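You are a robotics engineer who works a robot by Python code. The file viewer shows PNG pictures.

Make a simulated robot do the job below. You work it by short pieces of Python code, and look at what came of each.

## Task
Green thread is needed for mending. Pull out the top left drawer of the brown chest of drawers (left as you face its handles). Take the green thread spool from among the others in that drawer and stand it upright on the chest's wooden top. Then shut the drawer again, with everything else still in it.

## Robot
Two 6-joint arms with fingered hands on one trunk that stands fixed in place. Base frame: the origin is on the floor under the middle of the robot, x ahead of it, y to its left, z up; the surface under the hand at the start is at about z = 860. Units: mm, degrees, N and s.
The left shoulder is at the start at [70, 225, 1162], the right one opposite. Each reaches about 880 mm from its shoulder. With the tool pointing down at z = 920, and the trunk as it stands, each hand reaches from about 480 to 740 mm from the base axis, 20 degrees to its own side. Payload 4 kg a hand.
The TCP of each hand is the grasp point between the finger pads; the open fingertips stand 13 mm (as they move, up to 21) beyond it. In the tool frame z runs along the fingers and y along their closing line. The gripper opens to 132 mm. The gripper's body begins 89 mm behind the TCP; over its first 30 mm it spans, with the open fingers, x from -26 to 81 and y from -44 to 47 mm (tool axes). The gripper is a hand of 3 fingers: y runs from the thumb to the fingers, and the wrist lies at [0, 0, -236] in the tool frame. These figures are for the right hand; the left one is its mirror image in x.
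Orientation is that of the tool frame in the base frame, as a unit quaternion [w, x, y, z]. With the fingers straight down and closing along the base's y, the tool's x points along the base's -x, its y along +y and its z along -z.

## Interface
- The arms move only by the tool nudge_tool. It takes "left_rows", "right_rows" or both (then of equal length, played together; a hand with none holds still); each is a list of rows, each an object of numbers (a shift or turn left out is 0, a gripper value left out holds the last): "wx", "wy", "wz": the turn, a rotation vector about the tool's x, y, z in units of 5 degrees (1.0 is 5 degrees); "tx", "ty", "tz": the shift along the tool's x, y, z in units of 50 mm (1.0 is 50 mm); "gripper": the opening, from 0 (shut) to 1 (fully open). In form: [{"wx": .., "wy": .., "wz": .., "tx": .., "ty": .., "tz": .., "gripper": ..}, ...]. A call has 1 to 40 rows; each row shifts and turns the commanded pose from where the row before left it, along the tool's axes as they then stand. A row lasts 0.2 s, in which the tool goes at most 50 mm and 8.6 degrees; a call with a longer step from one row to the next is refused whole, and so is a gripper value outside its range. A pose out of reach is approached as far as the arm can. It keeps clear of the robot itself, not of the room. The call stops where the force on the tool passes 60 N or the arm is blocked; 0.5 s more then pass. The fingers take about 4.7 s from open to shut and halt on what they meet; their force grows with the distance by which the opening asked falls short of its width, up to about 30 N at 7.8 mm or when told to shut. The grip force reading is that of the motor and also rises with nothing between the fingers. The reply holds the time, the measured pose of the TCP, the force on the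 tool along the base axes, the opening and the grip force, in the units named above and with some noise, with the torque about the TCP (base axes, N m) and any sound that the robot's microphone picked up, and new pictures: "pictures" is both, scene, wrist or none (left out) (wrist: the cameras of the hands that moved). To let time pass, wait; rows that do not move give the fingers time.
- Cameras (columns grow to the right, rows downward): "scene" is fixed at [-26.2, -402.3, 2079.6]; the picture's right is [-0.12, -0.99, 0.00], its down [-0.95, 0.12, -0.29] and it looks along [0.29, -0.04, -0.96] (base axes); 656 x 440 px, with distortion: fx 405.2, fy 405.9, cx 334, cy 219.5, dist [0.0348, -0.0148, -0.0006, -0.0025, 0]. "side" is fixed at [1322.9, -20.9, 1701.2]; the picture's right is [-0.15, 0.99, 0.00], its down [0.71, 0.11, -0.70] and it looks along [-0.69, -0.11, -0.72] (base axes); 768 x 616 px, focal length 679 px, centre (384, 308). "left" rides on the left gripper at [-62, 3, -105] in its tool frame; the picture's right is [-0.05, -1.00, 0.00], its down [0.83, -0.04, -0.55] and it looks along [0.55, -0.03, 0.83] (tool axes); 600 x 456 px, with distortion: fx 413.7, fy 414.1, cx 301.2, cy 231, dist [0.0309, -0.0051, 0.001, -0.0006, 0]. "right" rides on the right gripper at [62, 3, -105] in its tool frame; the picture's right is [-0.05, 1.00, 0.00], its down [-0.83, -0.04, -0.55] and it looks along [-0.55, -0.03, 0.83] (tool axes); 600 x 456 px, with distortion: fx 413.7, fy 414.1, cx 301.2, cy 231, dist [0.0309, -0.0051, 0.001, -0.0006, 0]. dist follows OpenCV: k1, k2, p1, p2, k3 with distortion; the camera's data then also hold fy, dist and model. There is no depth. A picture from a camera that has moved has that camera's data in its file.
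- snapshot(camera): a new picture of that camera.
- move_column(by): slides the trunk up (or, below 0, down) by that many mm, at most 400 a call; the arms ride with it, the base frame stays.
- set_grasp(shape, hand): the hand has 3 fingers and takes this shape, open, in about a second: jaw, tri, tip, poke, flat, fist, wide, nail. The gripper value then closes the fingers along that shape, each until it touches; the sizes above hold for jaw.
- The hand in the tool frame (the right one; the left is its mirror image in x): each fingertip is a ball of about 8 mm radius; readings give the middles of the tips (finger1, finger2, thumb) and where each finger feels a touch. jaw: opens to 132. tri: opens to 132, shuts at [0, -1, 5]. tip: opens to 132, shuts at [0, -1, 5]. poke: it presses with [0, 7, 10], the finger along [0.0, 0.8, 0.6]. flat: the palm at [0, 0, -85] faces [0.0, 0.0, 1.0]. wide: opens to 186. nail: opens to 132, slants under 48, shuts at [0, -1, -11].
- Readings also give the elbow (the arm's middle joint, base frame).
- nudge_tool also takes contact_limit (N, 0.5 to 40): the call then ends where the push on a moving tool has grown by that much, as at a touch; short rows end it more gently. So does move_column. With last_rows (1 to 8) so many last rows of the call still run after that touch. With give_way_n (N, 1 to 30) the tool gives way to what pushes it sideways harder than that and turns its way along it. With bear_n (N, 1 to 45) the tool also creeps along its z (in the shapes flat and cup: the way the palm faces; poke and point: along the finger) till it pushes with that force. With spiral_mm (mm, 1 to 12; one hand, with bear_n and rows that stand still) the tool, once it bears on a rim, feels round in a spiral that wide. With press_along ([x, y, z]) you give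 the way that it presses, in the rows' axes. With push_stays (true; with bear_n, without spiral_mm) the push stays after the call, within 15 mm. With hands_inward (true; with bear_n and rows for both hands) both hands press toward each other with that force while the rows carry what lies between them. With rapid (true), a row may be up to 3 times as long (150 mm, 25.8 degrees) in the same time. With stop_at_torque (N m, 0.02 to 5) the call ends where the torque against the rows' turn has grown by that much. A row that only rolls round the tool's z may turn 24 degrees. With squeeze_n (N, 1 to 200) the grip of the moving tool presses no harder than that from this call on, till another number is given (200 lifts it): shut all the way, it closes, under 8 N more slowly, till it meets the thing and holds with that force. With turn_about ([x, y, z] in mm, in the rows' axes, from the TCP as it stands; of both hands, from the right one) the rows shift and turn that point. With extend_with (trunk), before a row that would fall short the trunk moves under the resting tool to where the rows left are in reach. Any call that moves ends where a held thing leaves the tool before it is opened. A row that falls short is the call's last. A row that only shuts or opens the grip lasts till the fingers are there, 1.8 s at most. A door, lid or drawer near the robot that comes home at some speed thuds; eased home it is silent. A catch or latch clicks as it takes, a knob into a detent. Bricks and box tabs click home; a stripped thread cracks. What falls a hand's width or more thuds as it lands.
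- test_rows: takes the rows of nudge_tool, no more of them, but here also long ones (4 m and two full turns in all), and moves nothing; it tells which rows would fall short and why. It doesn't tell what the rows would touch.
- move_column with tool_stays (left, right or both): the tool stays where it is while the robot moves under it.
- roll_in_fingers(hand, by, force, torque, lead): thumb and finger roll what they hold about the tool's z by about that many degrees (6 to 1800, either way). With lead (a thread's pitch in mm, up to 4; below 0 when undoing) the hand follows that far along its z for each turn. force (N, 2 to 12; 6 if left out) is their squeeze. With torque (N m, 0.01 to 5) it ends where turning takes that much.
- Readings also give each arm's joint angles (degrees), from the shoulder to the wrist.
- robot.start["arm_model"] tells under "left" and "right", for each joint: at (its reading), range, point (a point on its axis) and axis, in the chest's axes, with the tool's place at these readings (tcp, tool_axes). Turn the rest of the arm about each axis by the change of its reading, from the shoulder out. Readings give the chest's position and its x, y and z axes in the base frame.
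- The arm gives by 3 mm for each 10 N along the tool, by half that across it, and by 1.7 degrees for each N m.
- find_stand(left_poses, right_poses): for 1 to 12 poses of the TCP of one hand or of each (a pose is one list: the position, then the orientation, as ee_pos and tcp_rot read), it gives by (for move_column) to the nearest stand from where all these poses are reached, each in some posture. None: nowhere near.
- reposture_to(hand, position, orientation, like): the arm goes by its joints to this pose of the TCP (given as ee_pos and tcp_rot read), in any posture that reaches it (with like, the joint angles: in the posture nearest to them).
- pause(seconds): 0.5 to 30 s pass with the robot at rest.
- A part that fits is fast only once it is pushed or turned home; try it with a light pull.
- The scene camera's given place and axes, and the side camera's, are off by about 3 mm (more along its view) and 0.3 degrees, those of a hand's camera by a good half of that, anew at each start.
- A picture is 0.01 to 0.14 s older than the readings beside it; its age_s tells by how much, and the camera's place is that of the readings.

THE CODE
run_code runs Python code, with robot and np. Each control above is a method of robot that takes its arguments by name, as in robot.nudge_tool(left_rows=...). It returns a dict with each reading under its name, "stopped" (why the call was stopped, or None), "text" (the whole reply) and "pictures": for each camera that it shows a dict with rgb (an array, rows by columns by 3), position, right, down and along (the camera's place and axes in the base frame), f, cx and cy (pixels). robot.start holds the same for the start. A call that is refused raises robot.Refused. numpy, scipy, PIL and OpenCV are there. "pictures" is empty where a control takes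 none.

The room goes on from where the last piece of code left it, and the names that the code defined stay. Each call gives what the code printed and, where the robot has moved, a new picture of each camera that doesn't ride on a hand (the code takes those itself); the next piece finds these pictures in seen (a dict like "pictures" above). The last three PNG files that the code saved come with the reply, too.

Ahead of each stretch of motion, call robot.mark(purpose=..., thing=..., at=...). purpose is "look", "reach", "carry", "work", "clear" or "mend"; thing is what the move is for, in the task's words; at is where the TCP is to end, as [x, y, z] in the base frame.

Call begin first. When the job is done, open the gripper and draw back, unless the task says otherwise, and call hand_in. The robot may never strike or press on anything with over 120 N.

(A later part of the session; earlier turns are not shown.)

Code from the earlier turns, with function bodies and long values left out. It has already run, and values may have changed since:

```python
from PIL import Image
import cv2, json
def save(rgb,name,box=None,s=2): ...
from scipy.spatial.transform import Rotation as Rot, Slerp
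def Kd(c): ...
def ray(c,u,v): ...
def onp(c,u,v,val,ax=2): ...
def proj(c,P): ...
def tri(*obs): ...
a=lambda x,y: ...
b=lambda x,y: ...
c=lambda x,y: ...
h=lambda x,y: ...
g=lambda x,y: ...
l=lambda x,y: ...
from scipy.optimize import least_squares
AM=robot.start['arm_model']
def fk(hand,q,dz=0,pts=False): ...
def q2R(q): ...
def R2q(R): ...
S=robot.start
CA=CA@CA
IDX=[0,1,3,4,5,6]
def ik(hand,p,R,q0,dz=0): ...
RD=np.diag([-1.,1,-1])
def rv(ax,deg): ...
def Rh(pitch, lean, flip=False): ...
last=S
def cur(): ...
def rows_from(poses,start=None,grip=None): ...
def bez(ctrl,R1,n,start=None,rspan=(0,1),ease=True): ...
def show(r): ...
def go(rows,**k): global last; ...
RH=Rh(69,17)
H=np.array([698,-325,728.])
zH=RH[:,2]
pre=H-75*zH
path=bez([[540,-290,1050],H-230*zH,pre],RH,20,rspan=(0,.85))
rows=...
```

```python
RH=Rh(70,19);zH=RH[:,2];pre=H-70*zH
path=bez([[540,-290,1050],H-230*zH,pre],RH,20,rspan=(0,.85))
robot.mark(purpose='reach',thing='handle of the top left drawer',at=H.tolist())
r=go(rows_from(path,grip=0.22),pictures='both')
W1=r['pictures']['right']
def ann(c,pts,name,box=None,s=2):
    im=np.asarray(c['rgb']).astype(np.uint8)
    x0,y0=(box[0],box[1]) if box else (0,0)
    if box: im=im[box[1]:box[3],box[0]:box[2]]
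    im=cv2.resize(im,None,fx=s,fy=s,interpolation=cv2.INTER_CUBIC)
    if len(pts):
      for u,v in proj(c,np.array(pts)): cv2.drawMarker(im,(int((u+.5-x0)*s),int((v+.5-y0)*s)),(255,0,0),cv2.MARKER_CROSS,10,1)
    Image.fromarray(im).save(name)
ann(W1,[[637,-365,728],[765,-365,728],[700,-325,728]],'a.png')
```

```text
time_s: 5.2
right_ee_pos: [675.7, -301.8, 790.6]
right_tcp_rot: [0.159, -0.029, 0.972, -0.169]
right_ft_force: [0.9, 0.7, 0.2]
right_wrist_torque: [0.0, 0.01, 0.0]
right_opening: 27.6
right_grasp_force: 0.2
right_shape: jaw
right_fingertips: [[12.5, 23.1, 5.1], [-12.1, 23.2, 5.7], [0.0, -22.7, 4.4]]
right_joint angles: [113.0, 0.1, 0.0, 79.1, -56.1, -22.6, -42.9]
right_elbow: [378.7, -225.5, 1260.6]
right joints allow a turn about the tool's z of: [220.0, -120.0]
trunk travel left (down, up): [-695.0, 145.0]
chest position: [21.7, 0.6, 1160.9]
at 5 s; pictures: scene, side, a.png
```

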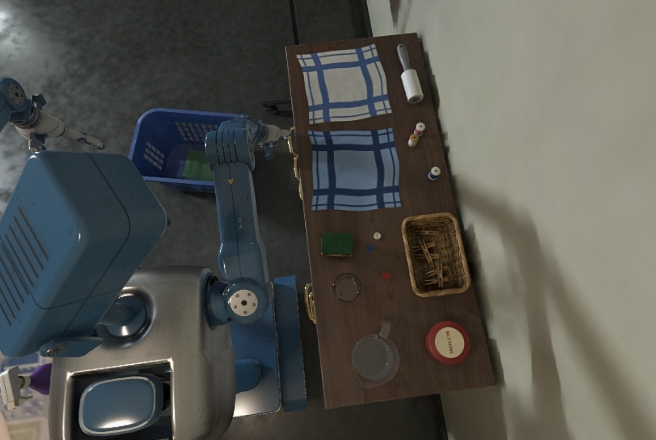

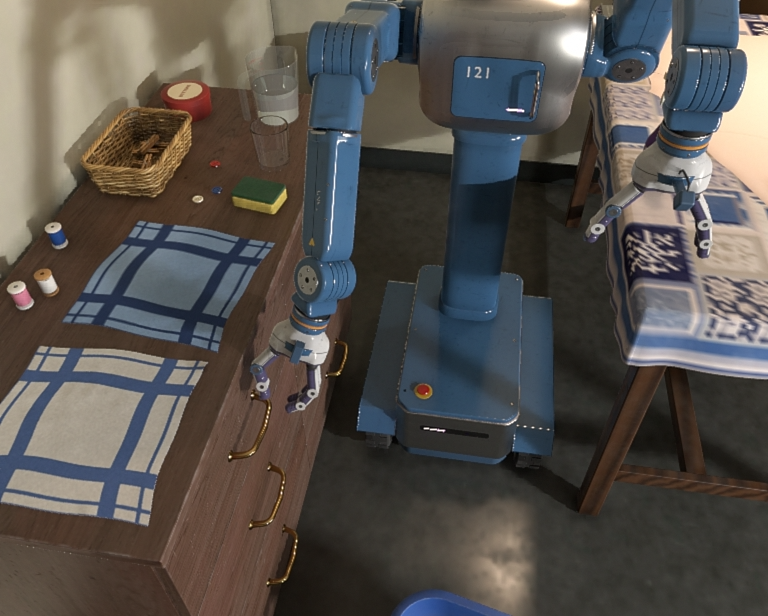

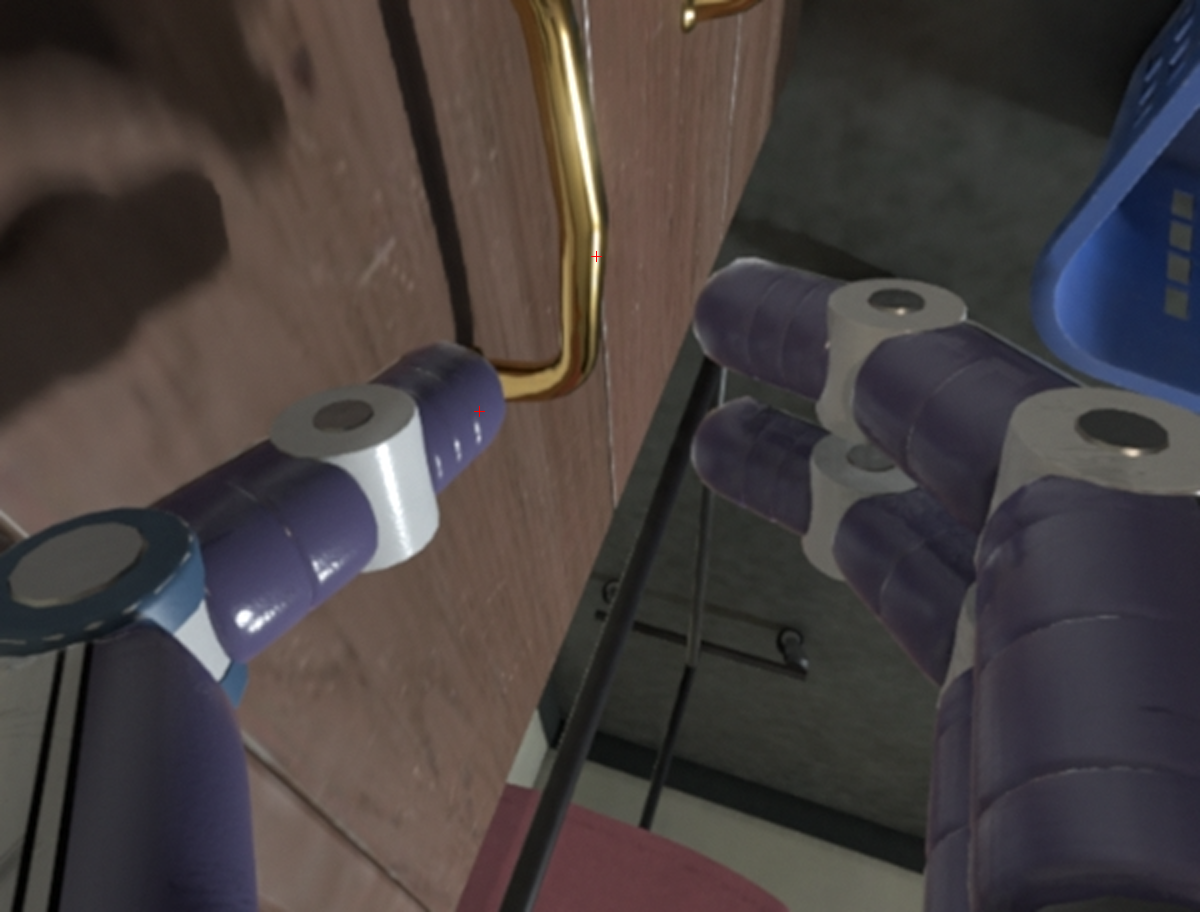

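```python
w=lambda x,y:(W1,x/2-.5,y/2-.5)
print('far bend',tri(w(572,378),h(425,655)))
for hp in [(545,340),(535,400),(525,435),(505,490)]:
    print(hp,tri(w(582,225),h(*hp)),tri(w(560,100),h(*hp)))
print('2nd handle far foot',tri(w(689,14),b(752,972)))
p,R=cur()
def intool(c,u,v,x):
    o,d=ray(c,u,v);o=R.T@(o-p);d=R.T@d;return o+d*(x-o[0])/d[0]
print('thumb',intool(*w(450,400),0),intool(*w(343,414),9),intool(*w(75,562),10),'finger',intool(*w(750,315),12),intool(*w(897,300),21),intool(*w(1122,430),22))
print('bar width',np.linalg.norm(onp(*w(559,225),724)-onp(*w(606,225),724)))
print('edge',onp(*w(245,735),-365,1),onp(*w(420,905),-365,1),'seam',onp(*w(605,400),-365,1),onp(*w(585,10),-365,1))
ann(seen['side'],np.array(last['right_fingertips'])@R.T+p,'a.png',(200,300,360,480),6)
ann(seen['scene'],np.array(last['right_fingertips'])@R.T+p,'b.png',(240,100,330,190),10)
```

```text
far bend (array([ 746.8, -334.2,  722.8]), [2.1, 2.1])
(545, 340) (array([ 680.3, -322. ,  743.4]), [0.5, 0.5]) (array([ 666.9, -330.1,  724.4]), [1.6, 1.6])
(535, 400) (array([ 688.3, -324.7,  732.9]), [1.0, 1.0]) (array([ 673.9, -333.6,  712.1]), [3.3, 3.3])
(525, 435) (array([ 693.2, -326.8,  726.7]), [1.5, 1.5]) (array([ 678.2, -336.1,  704.8]), [3.9, 3.9])
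(505, 490) (array([ 701. , -330.6,  716.7]), [1.8, 1.8]) (array([ 685.2, -340.7,  693. ]), [4.3, 4.3])
2nd handle far foot (array([ 760.8, -368.1,  481.8]), [0.6, 0.6])
thumb [  0.  -22.9   5.3] [  9.  -32.5 -13.6] [ 10.  -51.2 -42.8] finger [12.  22.7  4.7] [ 21.   37.1 -13.3] [ 22.   46.5 -45.5]
bar width 11.38955001142629
edge [ 745.6 -365.   835.4] [ 909.8 -365.   837.3] seam [ 867.  -365.   627.4] [ 697.9 -365.   622.5]
at 5 s; pictures: a.png, b.png
```

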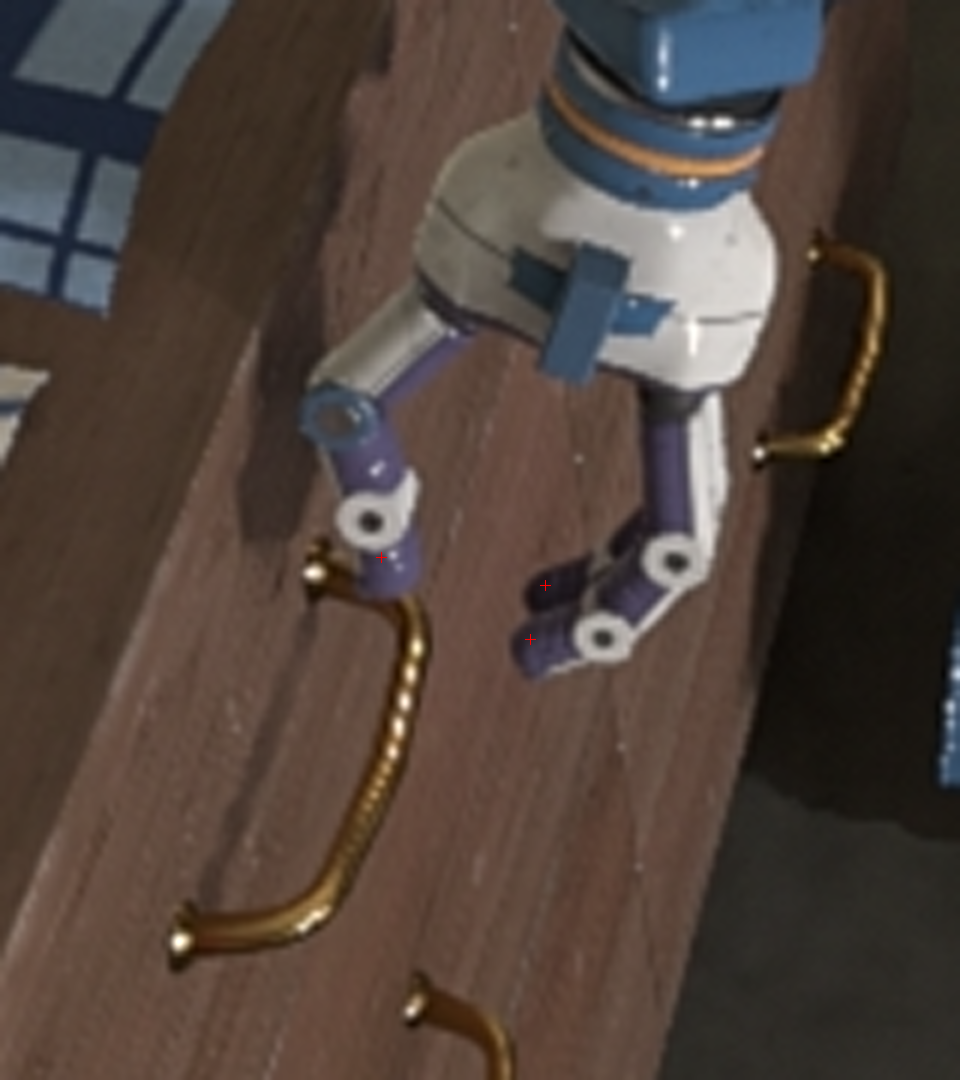

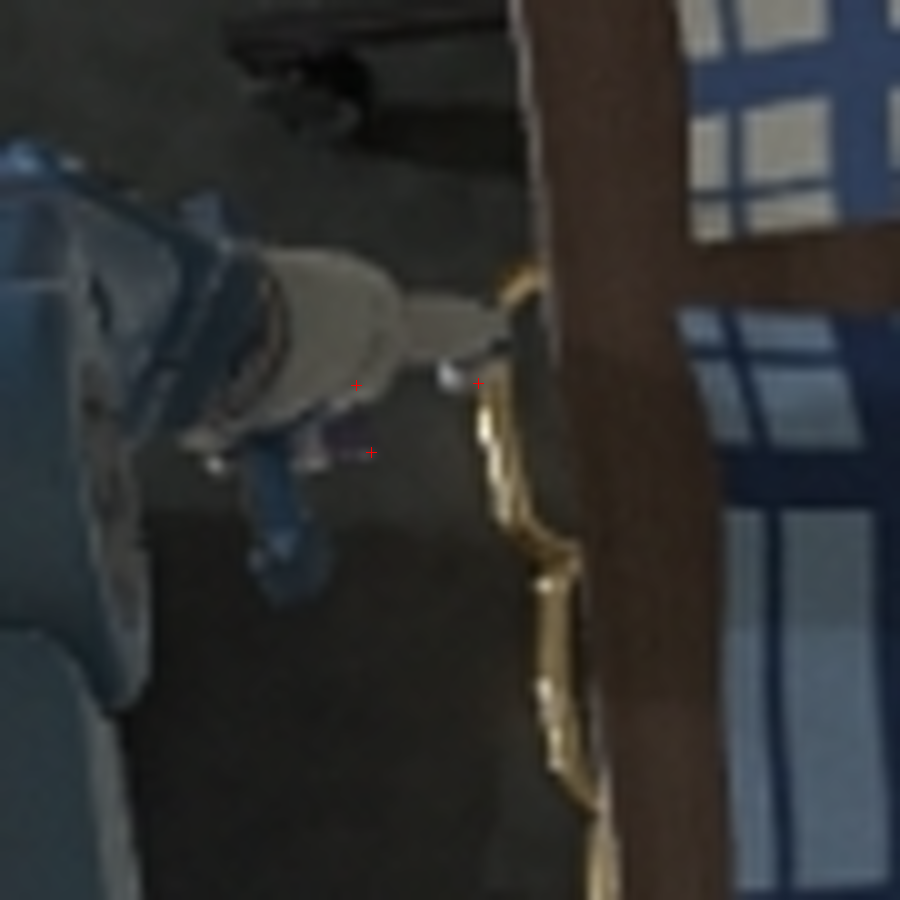

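```python
H=np.array([697,-327,726.])
for pitch in (62,):
  for lean in (12,14,16,18):
    Rr=Rh(pitch,lean);G=H+4*Rr[:,2]
    ds=list(range(190,260,10))
    t=robot.test_rows(right_rows=rows_from([(G,Rr)]+[(G+[0,d,0],Rr) for d in ds]))['text']
    print(pitch,lean,t.split('\n')[0])
```

```text
62 12 right hand would fall short: row 2, 3, 4, 5, 6, 7, 8 (row 2: the arm is stretched; short by 43.0 mm and 0.0 degrees; the last pose is in reach with the trunk moved by -100.0 mm; with extend_with the robot looks for a place from which the rows are in reach)
62 14 right hand would fall short: row 2, 3, 4, 5, 6, 7, 8 (row 2: the arm is stretched; short by 18.0 mm and 0.0 degrees; no clear posture reaches the last pose from here; it does with the tool turned by [20.0, -16.0, 15.0] degrees about the base axes; with extend_with the robot looks for a place from which the rows are in reach)
62 16 right hand would fall short: row 4, 5, 6, 7, 8 (row 4: the arm is stretched; short by 6.0 mm and 0.0 degrees; the last pose is in reach with the trunk moved by -50.0 mm; with extend_with the robot looks for a place from which the rows are in reach)
62 18 right hand would fall short: row 6, 7, 8 (row 6: the arm is stretched; short by 7.0 mm and 0.0 degrees; no clear posture reaches the last pose from here; it does with the tool turned by [20.0, -16.0, 16.0] degrees about the base axes; with extend_with the robot looks for a place from which the rows are in reach)
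at 5 s; pictures: scene, side
```

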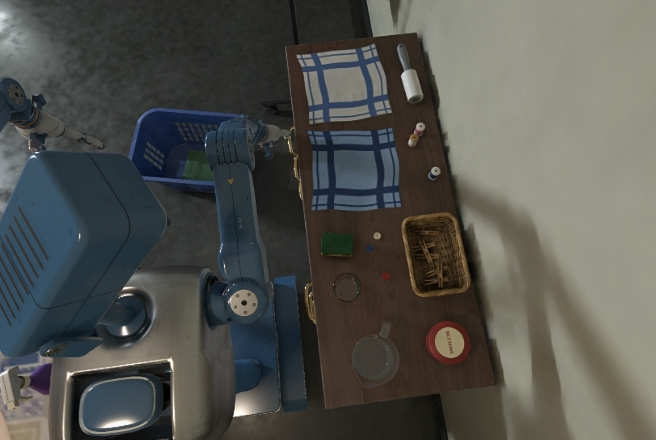

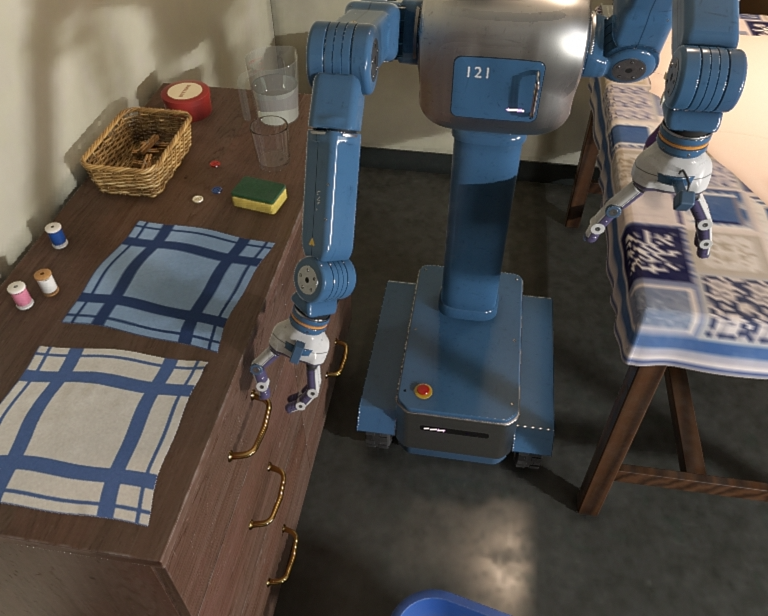

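```python
RH=Rh(62,18);zH=RH[:,2];G=H+4*zH+1.0*RH[:,1]
robot.mark(purpose='reach',thing='handle of the top left drawer',at=G.tolist())
r=go(rows_from(bez([G-35*zH,G],RH,7,rspan=(0,.6)),grip=0.19),contact_limit=6,pictures='wrist')
W2=r['pictures']['right'];print(G)
ann(W2,[H,H+[20,0,0],H-[20,0,0]],'a.png')
```

```text
time_s: 8.7
right_ee_pos: [697.4, -327.8, 723.1]
right_tcp_rot: [0.154, -0.04, 0.958, -0.24]
right_ft_force: [-0.9, -0.6, 0.2]
right_wrist_torque: [0.01, 0.03, 0.0]
right_opening: 25.5
right_grasp_force: 0.1
right_shape: jaw
right_fingertips: [[11.8, 21.2, 4.6], [-11.9, 21.2, 4.5], [-0.4, -22.4, 4.1]]
right_joint angles: [96.8, -0.4, 0.0, 60.5, -63.1, -30.3, -39.7]
right_elbow: [393.0, -224.9, 1170.3]
right joints allow a turn about the tool's z of: [220.0, -120.0]
trunk travel left (down, up): [-695.0, 145.0]
chest position: [21.9, 0.5, 1160.9]
[ 698.2 -327.9  722.2]
at 9 s; pictures: scene, side, a.png
```

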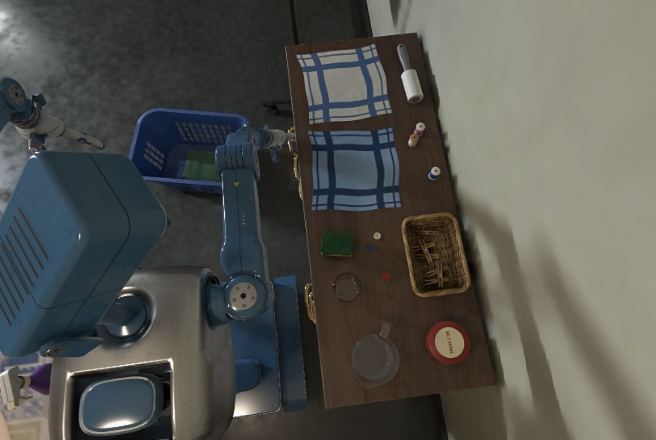

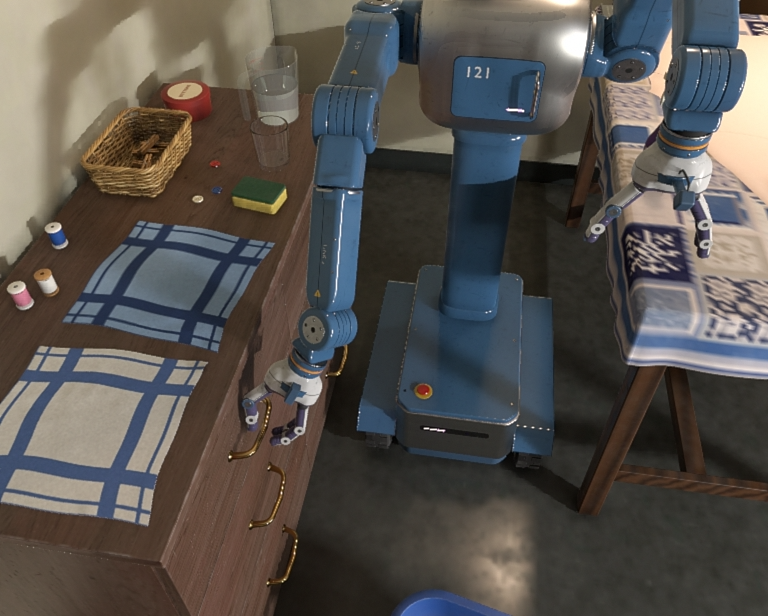

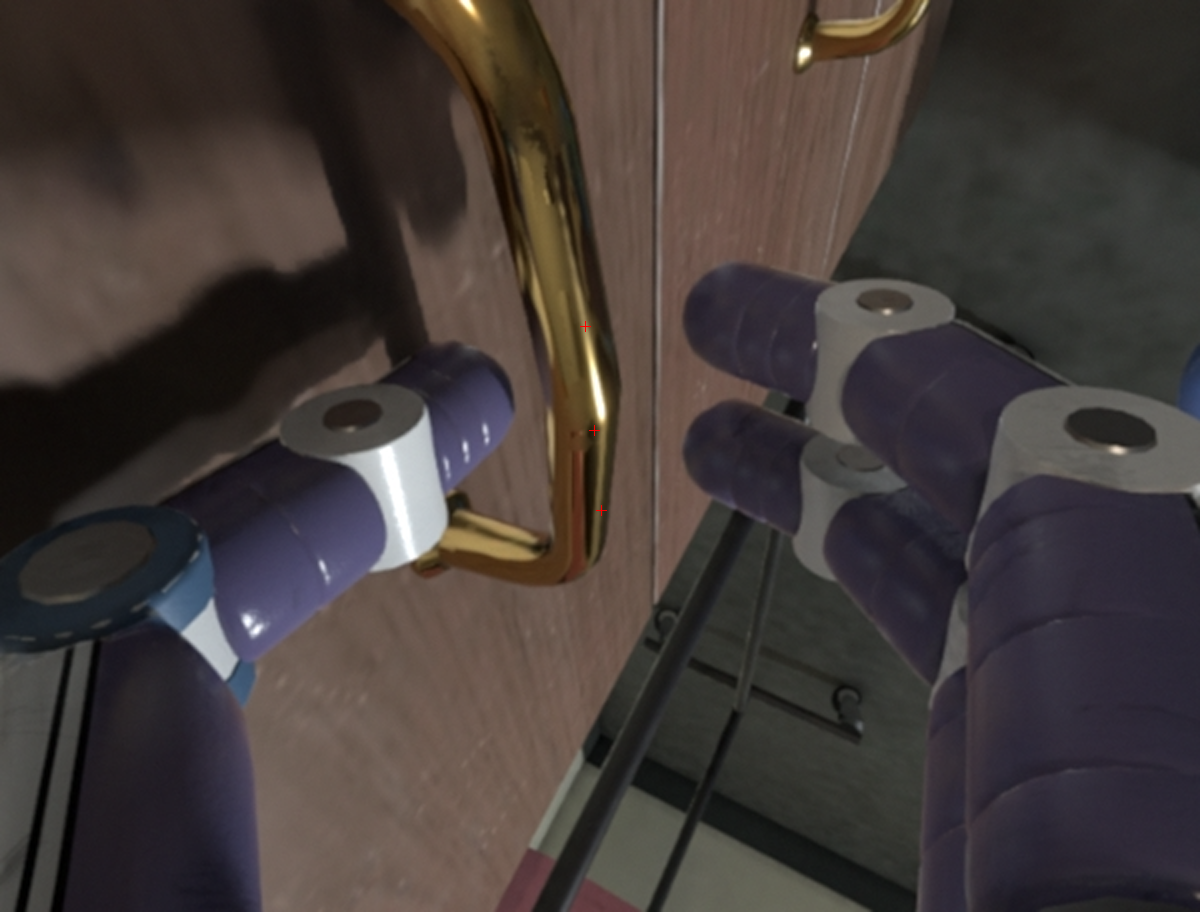

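```python
w2=lambda x,y:(W2,x/2-.5,y/2-.5)
k,e=tri(w(582,225),w2(586,392));p,R=cur();print(k,e,R.T@(k-p))
print(tri(w(572,378),w2(578,563)))
print(tri(w(689,14),w2(805,48)))
if abs(k[2]-726)<5:
    robot.mark(purpose='work',thing='top left drawer',at=(G+[0,218,0]).tolist())
    r=go([dict(gripper=0.0)],pictures='wrist');ann(r['pictures']['right'],[],'a.png')
```

```text
[ 700.9 -333.   716.9] [0.6, 0.6] [-0.9 -1.7  8.6]
(array([ 752.2, -338.3,  718.8]), [0.1, 0.1])
(array([ 763.5, -371.3,  475.3]), [0.9, 0.9])
at 9 s; pictures: none, as the robot has not moved
```

```python
for P in (H,k):
    d1=(P-W1['position'])@W1['along'];d2=(P-W2['position'])@W2['along'];print(d1,d2,23.5*d1/413.7,34.5*d2/413.7)
T=np.array(last['right_fingertips'])@R.T+p
ann(seen['side'],list(T)+[k,H],'a.png',(215,370,325,480),9)
ann(seen['scene'],list(T)+[k,H],'b.png',(255,110,315,170),15)
ann(W2,list(T)+[k],'c.png',(180,80,420,320),4)
print(tri(w2(586,392),h(505,490)),tri(w2(586,392),h(525,435)))
```

```text
182.32382000000004 118.35048999999995 10.35680389170897 9.869692784626537
191.98467570405248 128.15955489860136 10.905583463972041 10.687707623886263
(array([ 700.5, -331.2,  716.5]), [2.3, 2.3]) (array([ 691.3, -327.5,  724. ]), [1.4, 1.4])
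at 9 s; pictures: a.png, b.png, c.png
```

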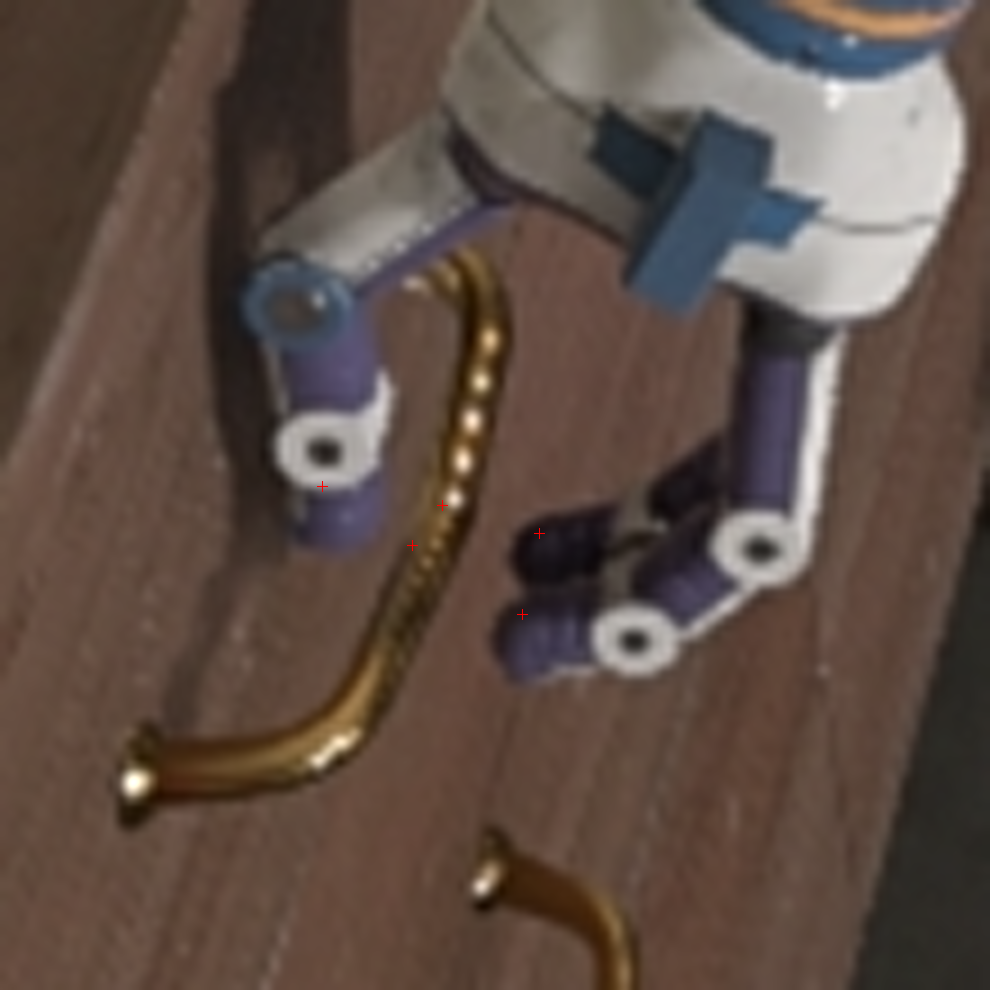

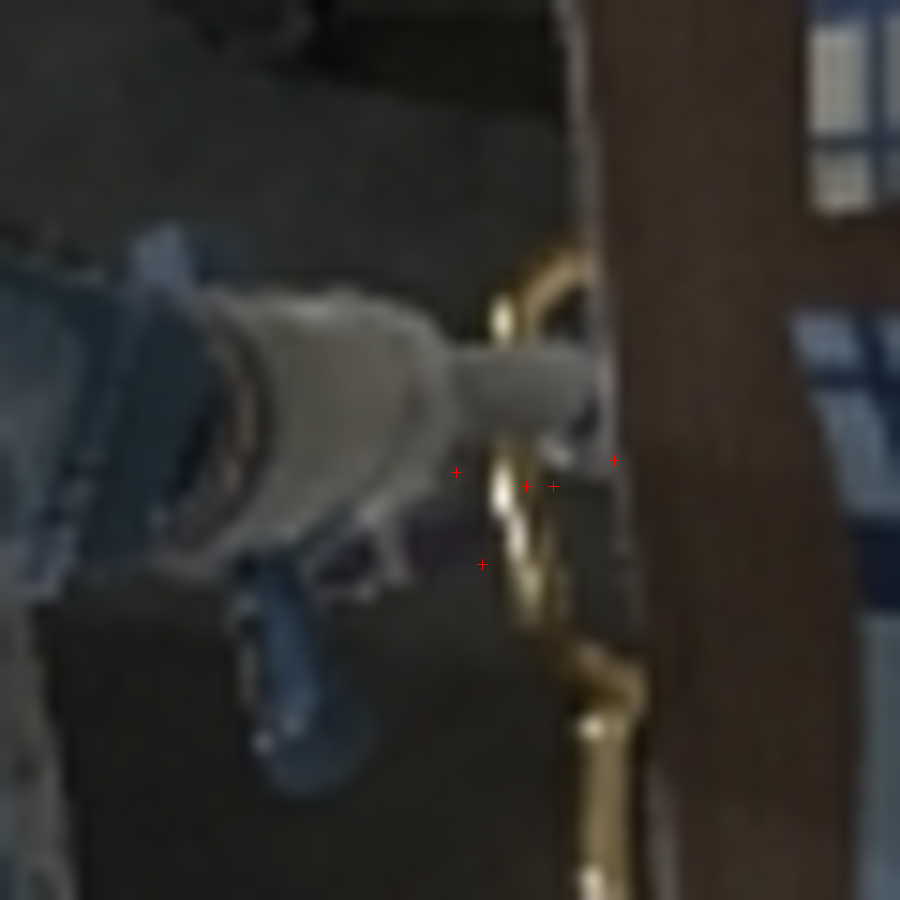

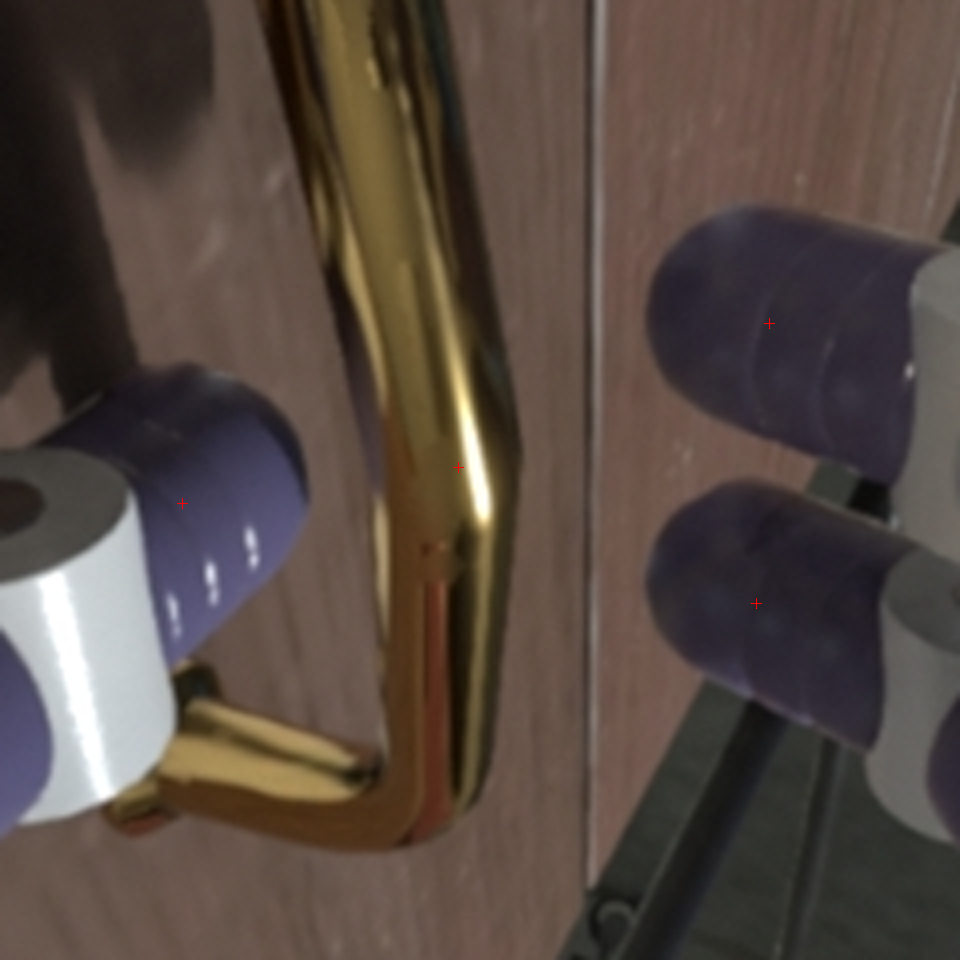

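```python
G=G+10*zH
robot.mark(purpose='reach',thing='handle of the top left drawer',at=G.tolist())
r=go([dict(tz=0.1),dict(tz=0.1)],contact_limit=6)
if not r['stopped']:
    r=go([dict(gripper=0.0)],pictures='wrist');ann(r['pictures']['right'],[],'a.png')
```

```text
time_s: 9.5
right_ee_pos: [701.5, -333.3, 712.7]
right_tcp_rot: [0.154, -0.04, 0.958, -0.24]
right_ft_force: [0.5, 0.6, 0.4]
right_wrist_torque: [0.03, -0.02, -0.05]
right_opening: 25.5
right_grasp_force: 0.1
right_shape: jaw
right_fingertips: [[11.8, 21.2, 4.6], [-11.9, 21.2, 4.5], [-0.4, -22.4, 4.1]]
right_joint angles: [94.8, 0.2, 0.0, 57.7, -62.1, -30.4, -41.4]
right_elbow: [394.0, -227.2, 1159.6]
right joints allow a turn about the tool's z of: [220.0, -120.0]
trunk travel left (down, up): [-695.0, 145.0]
chest position: [22.0, 0.4, 1160.8]
time_s: 11.0
right_ee_pos: [700.5, -334.6, 713.5]
right_tcp_rot: [0.153, -0.04, 0.958, -0.24]
right_ft_force: [1.0, -5.3, -0.4]
right_mean force: [0.06, -0.98, 0.1]
right_wrist_torque: [0.06, 0.09, 0.05]
right_opening: 0.0
right_grasp_force: 21.1
right_shape: jaw
right_fingertips: [[12.0, 2.2, 1.9], [-12.0, 4.4, 4.0], [-0.4, -5.7, 3.5]]
right_touch: [-, [-12.3, 2.1, -0.9], [0.2, -3.3, -4.2]]
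right_joint angles: [94.8, 0.3, 0.0, 57.7, -62.1, -30.3, -41.5]
right_elbow: [394.4, -226.4, 1159.8]
right joints allow a turn about the tool's z of: [220.0, -120.0]
trunk travel left (down, up): [-695.0, 145.0]
chest position: [23.4, -0.2, 1162.1]
at 11 s; pictures: scene, side, a.png
```

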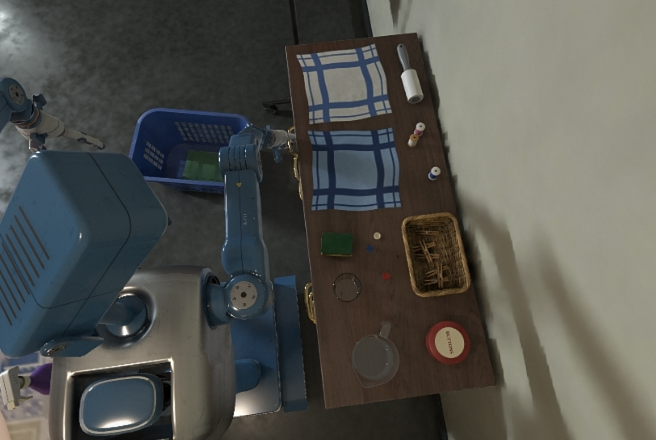

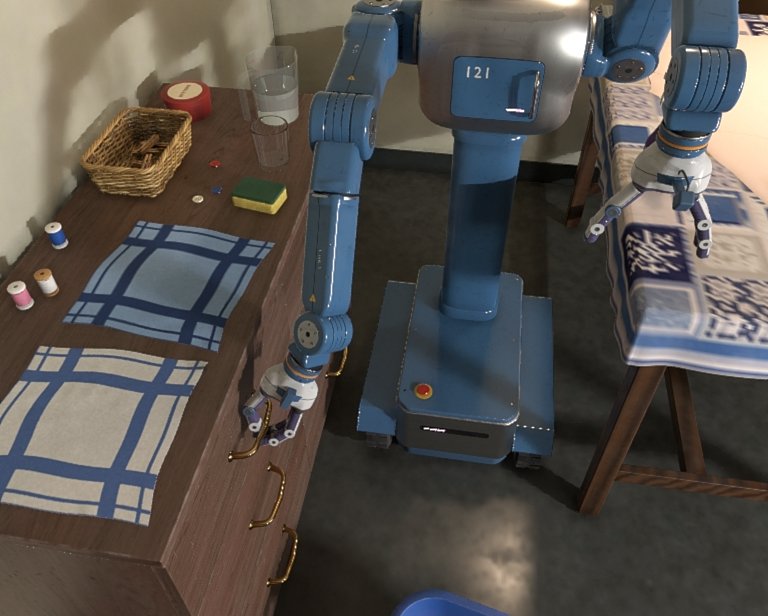

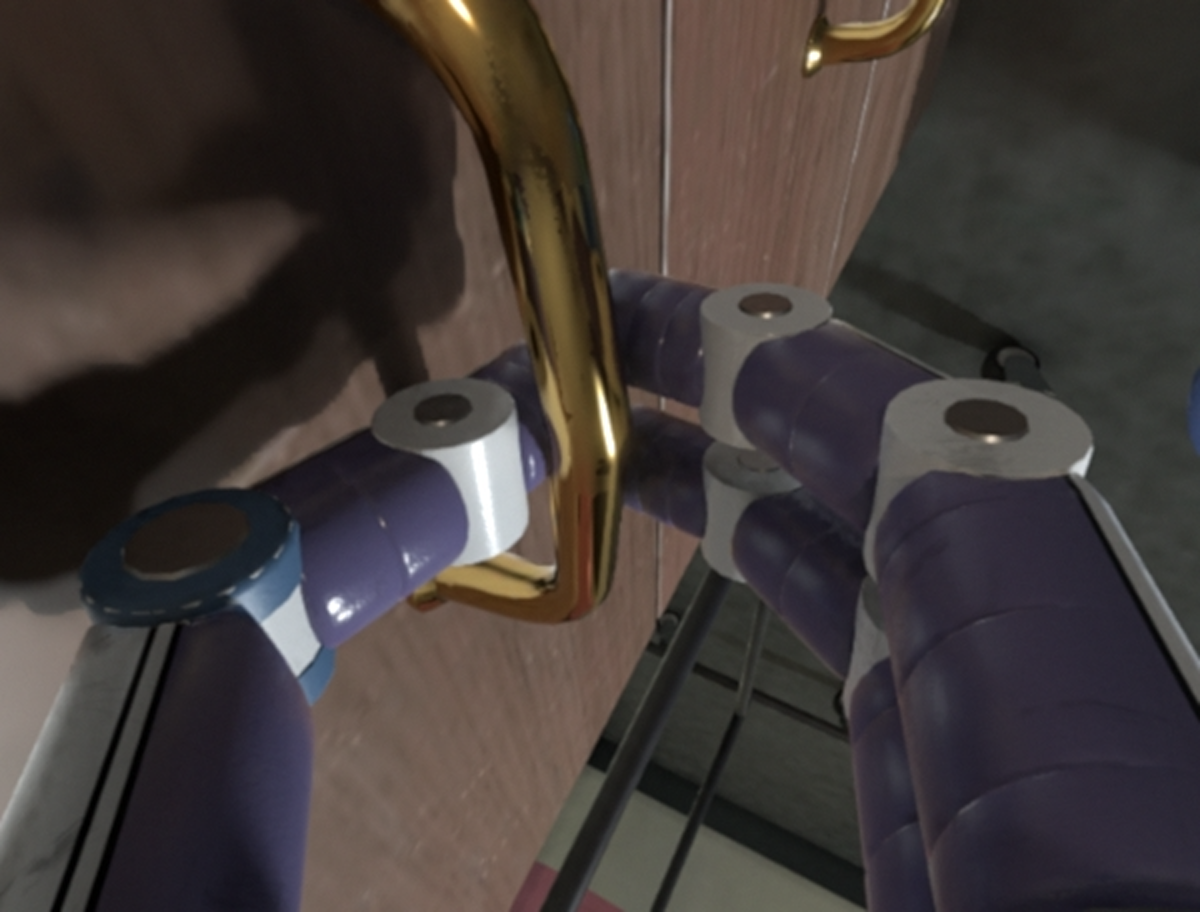

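```python
G0,RG0=cur()
for D,ln in ((230,1.5),(225,1.5),(220,1.5),(215,1.5),(205,1.5)):
    R1=RG0@rv([0,1,0],-ln)
    rows=rows_from(bez([G0+[0,D,0]],R1,24))
    t=robot.test_rows(right_rows=rows)['text'].split('\n')[0];print(D,t,R1[:,2].round(3).tolist())
    if 'short' not in t: break
robot.mark(purpose='work',thing='top left drawer',at=(G0+[0,D,0]).tolist())
r=go(rows,contact_limit=35,pictures='wrist');W3=r['pictures']['right'];ann(W3,[],'a.png')
```

```text
230 right hand would fall short: row 24 (row 24: the arm is stretched; short by 6.0 mm and 0.0 degrees; the last pose is in reach with the trunk moved by -50.0 mm; with extend_with the robot looks for a place from which the rows are in reach) [0.337, -0.443, -0.831]
225 every row is in reach [0.337, -0.443, -0.831]
time_s: 20.5
right_ee_pos: [702.7, -113.4, 710.2]
right_tcp_rot: [0.158, -0.042, 0.956, -0.245]
right_ft_force: [-2.7, -3.6, -0.2]
right_wrist_torque: [0.01, 0.03, 0.0]
right_opening: 0.0
right_grasp_force: 30.3
right_shape: jaw
right_fingertips: [[11.9, 0.1, 2.2], [-12.4, 1.1, 2.4], [0.8, -2.6, 0.9]]
right_joint angles: [83.6, -21.4, 0.0, 33.9, -48.2, -51.2, -42.0]
right_elbow: [366.9, -109.7, 1099.3]
right hand out of reach, approached as far as the arm can: row 24 (row 24: the arm is stretched; short by 5.0 mm and 0.0 degrees)
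right joints allow a turn about the tool's z of: [220.0, -120.0]
trunk travel left (down, up): [-695.0, 145.0]
chest position: [23.3, -0.2, 1162.2]
at 21 s; pictures: scene, side, a.png
```

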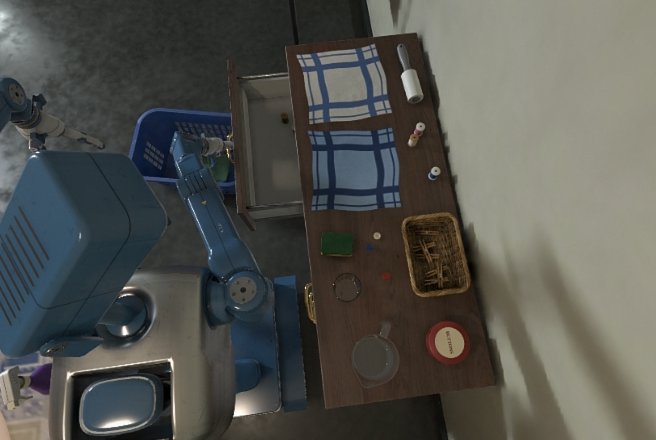

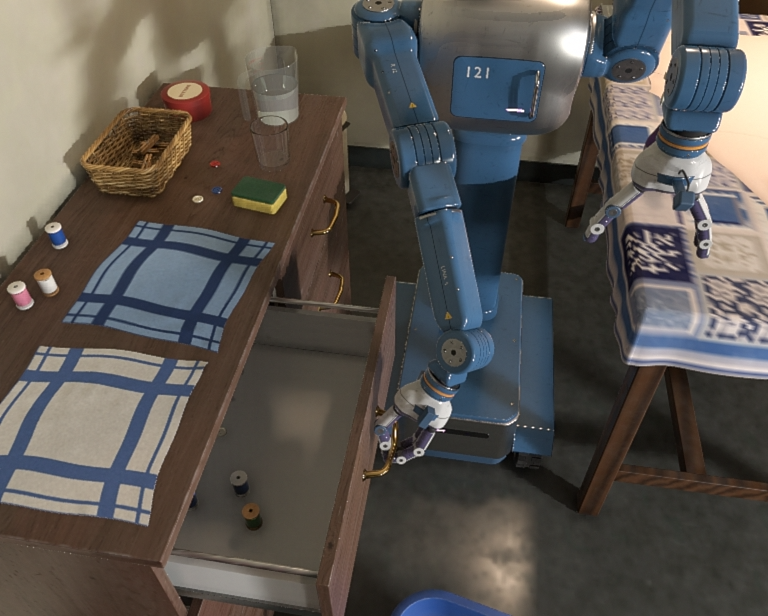

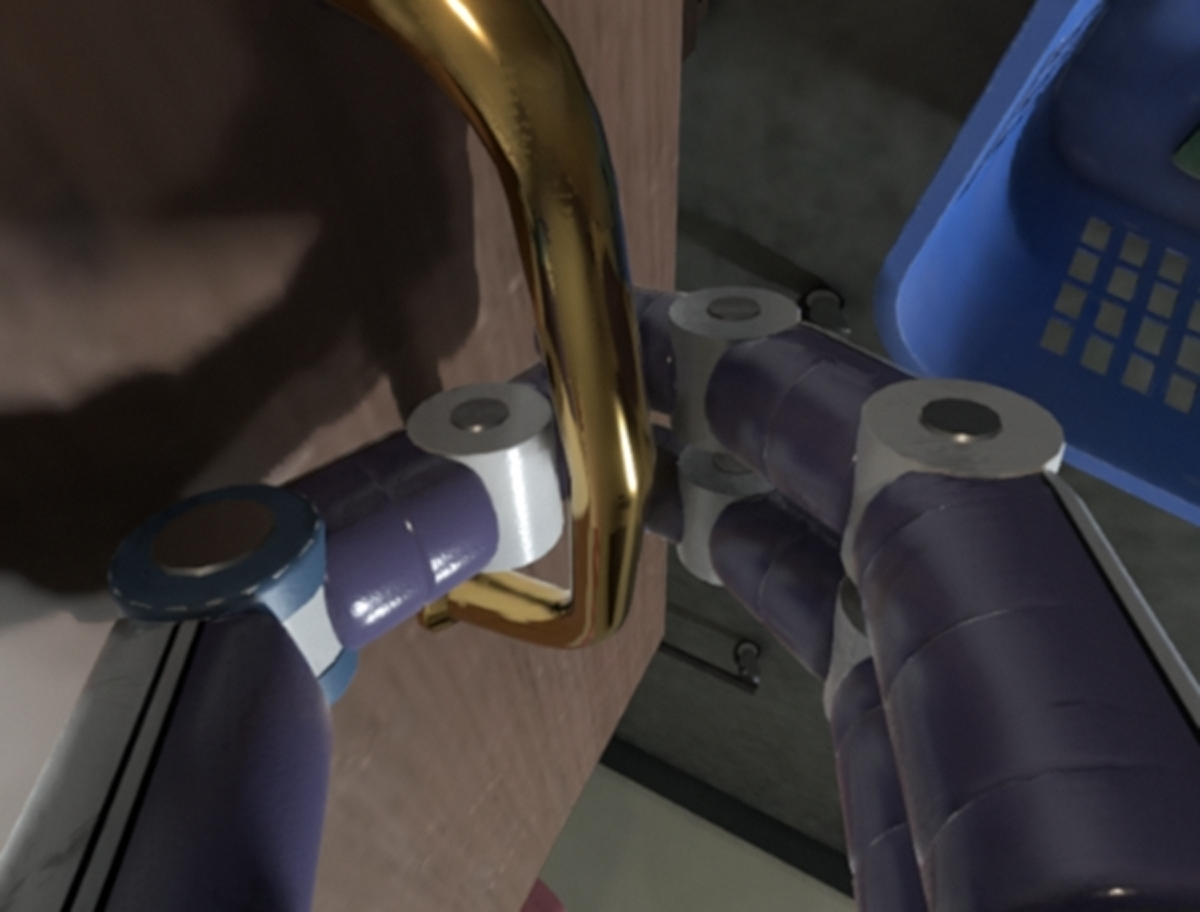

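```python
def avg(cam,n=6):
    ps=[robot.snapshot(camera=cam)['pictures'][cam] for _ in range(n)]
    c=dict(ps[0]);c['rgb']=np.mean([np.asarray(p['rgb'],float) for p in ps],0);return c
def bright(c,g=2.0):
    d=dict(c);d['rgb']=np.clip(np.asarray(c['rgb'],float)*g,0,255);return d
SD2=avg('side');SC2=avg('scene')
ann(bright(SD2),[],'a.png',(170,400,300,560),7)
ann(bright(SC2),[],'b.png',(220,55,320,165),10)
ann(bright(SD2,1.4),[],'c.png',(140,260,420,616),3)
```

```text
at 21 s; pictures: a.png, b.png, c.png
```

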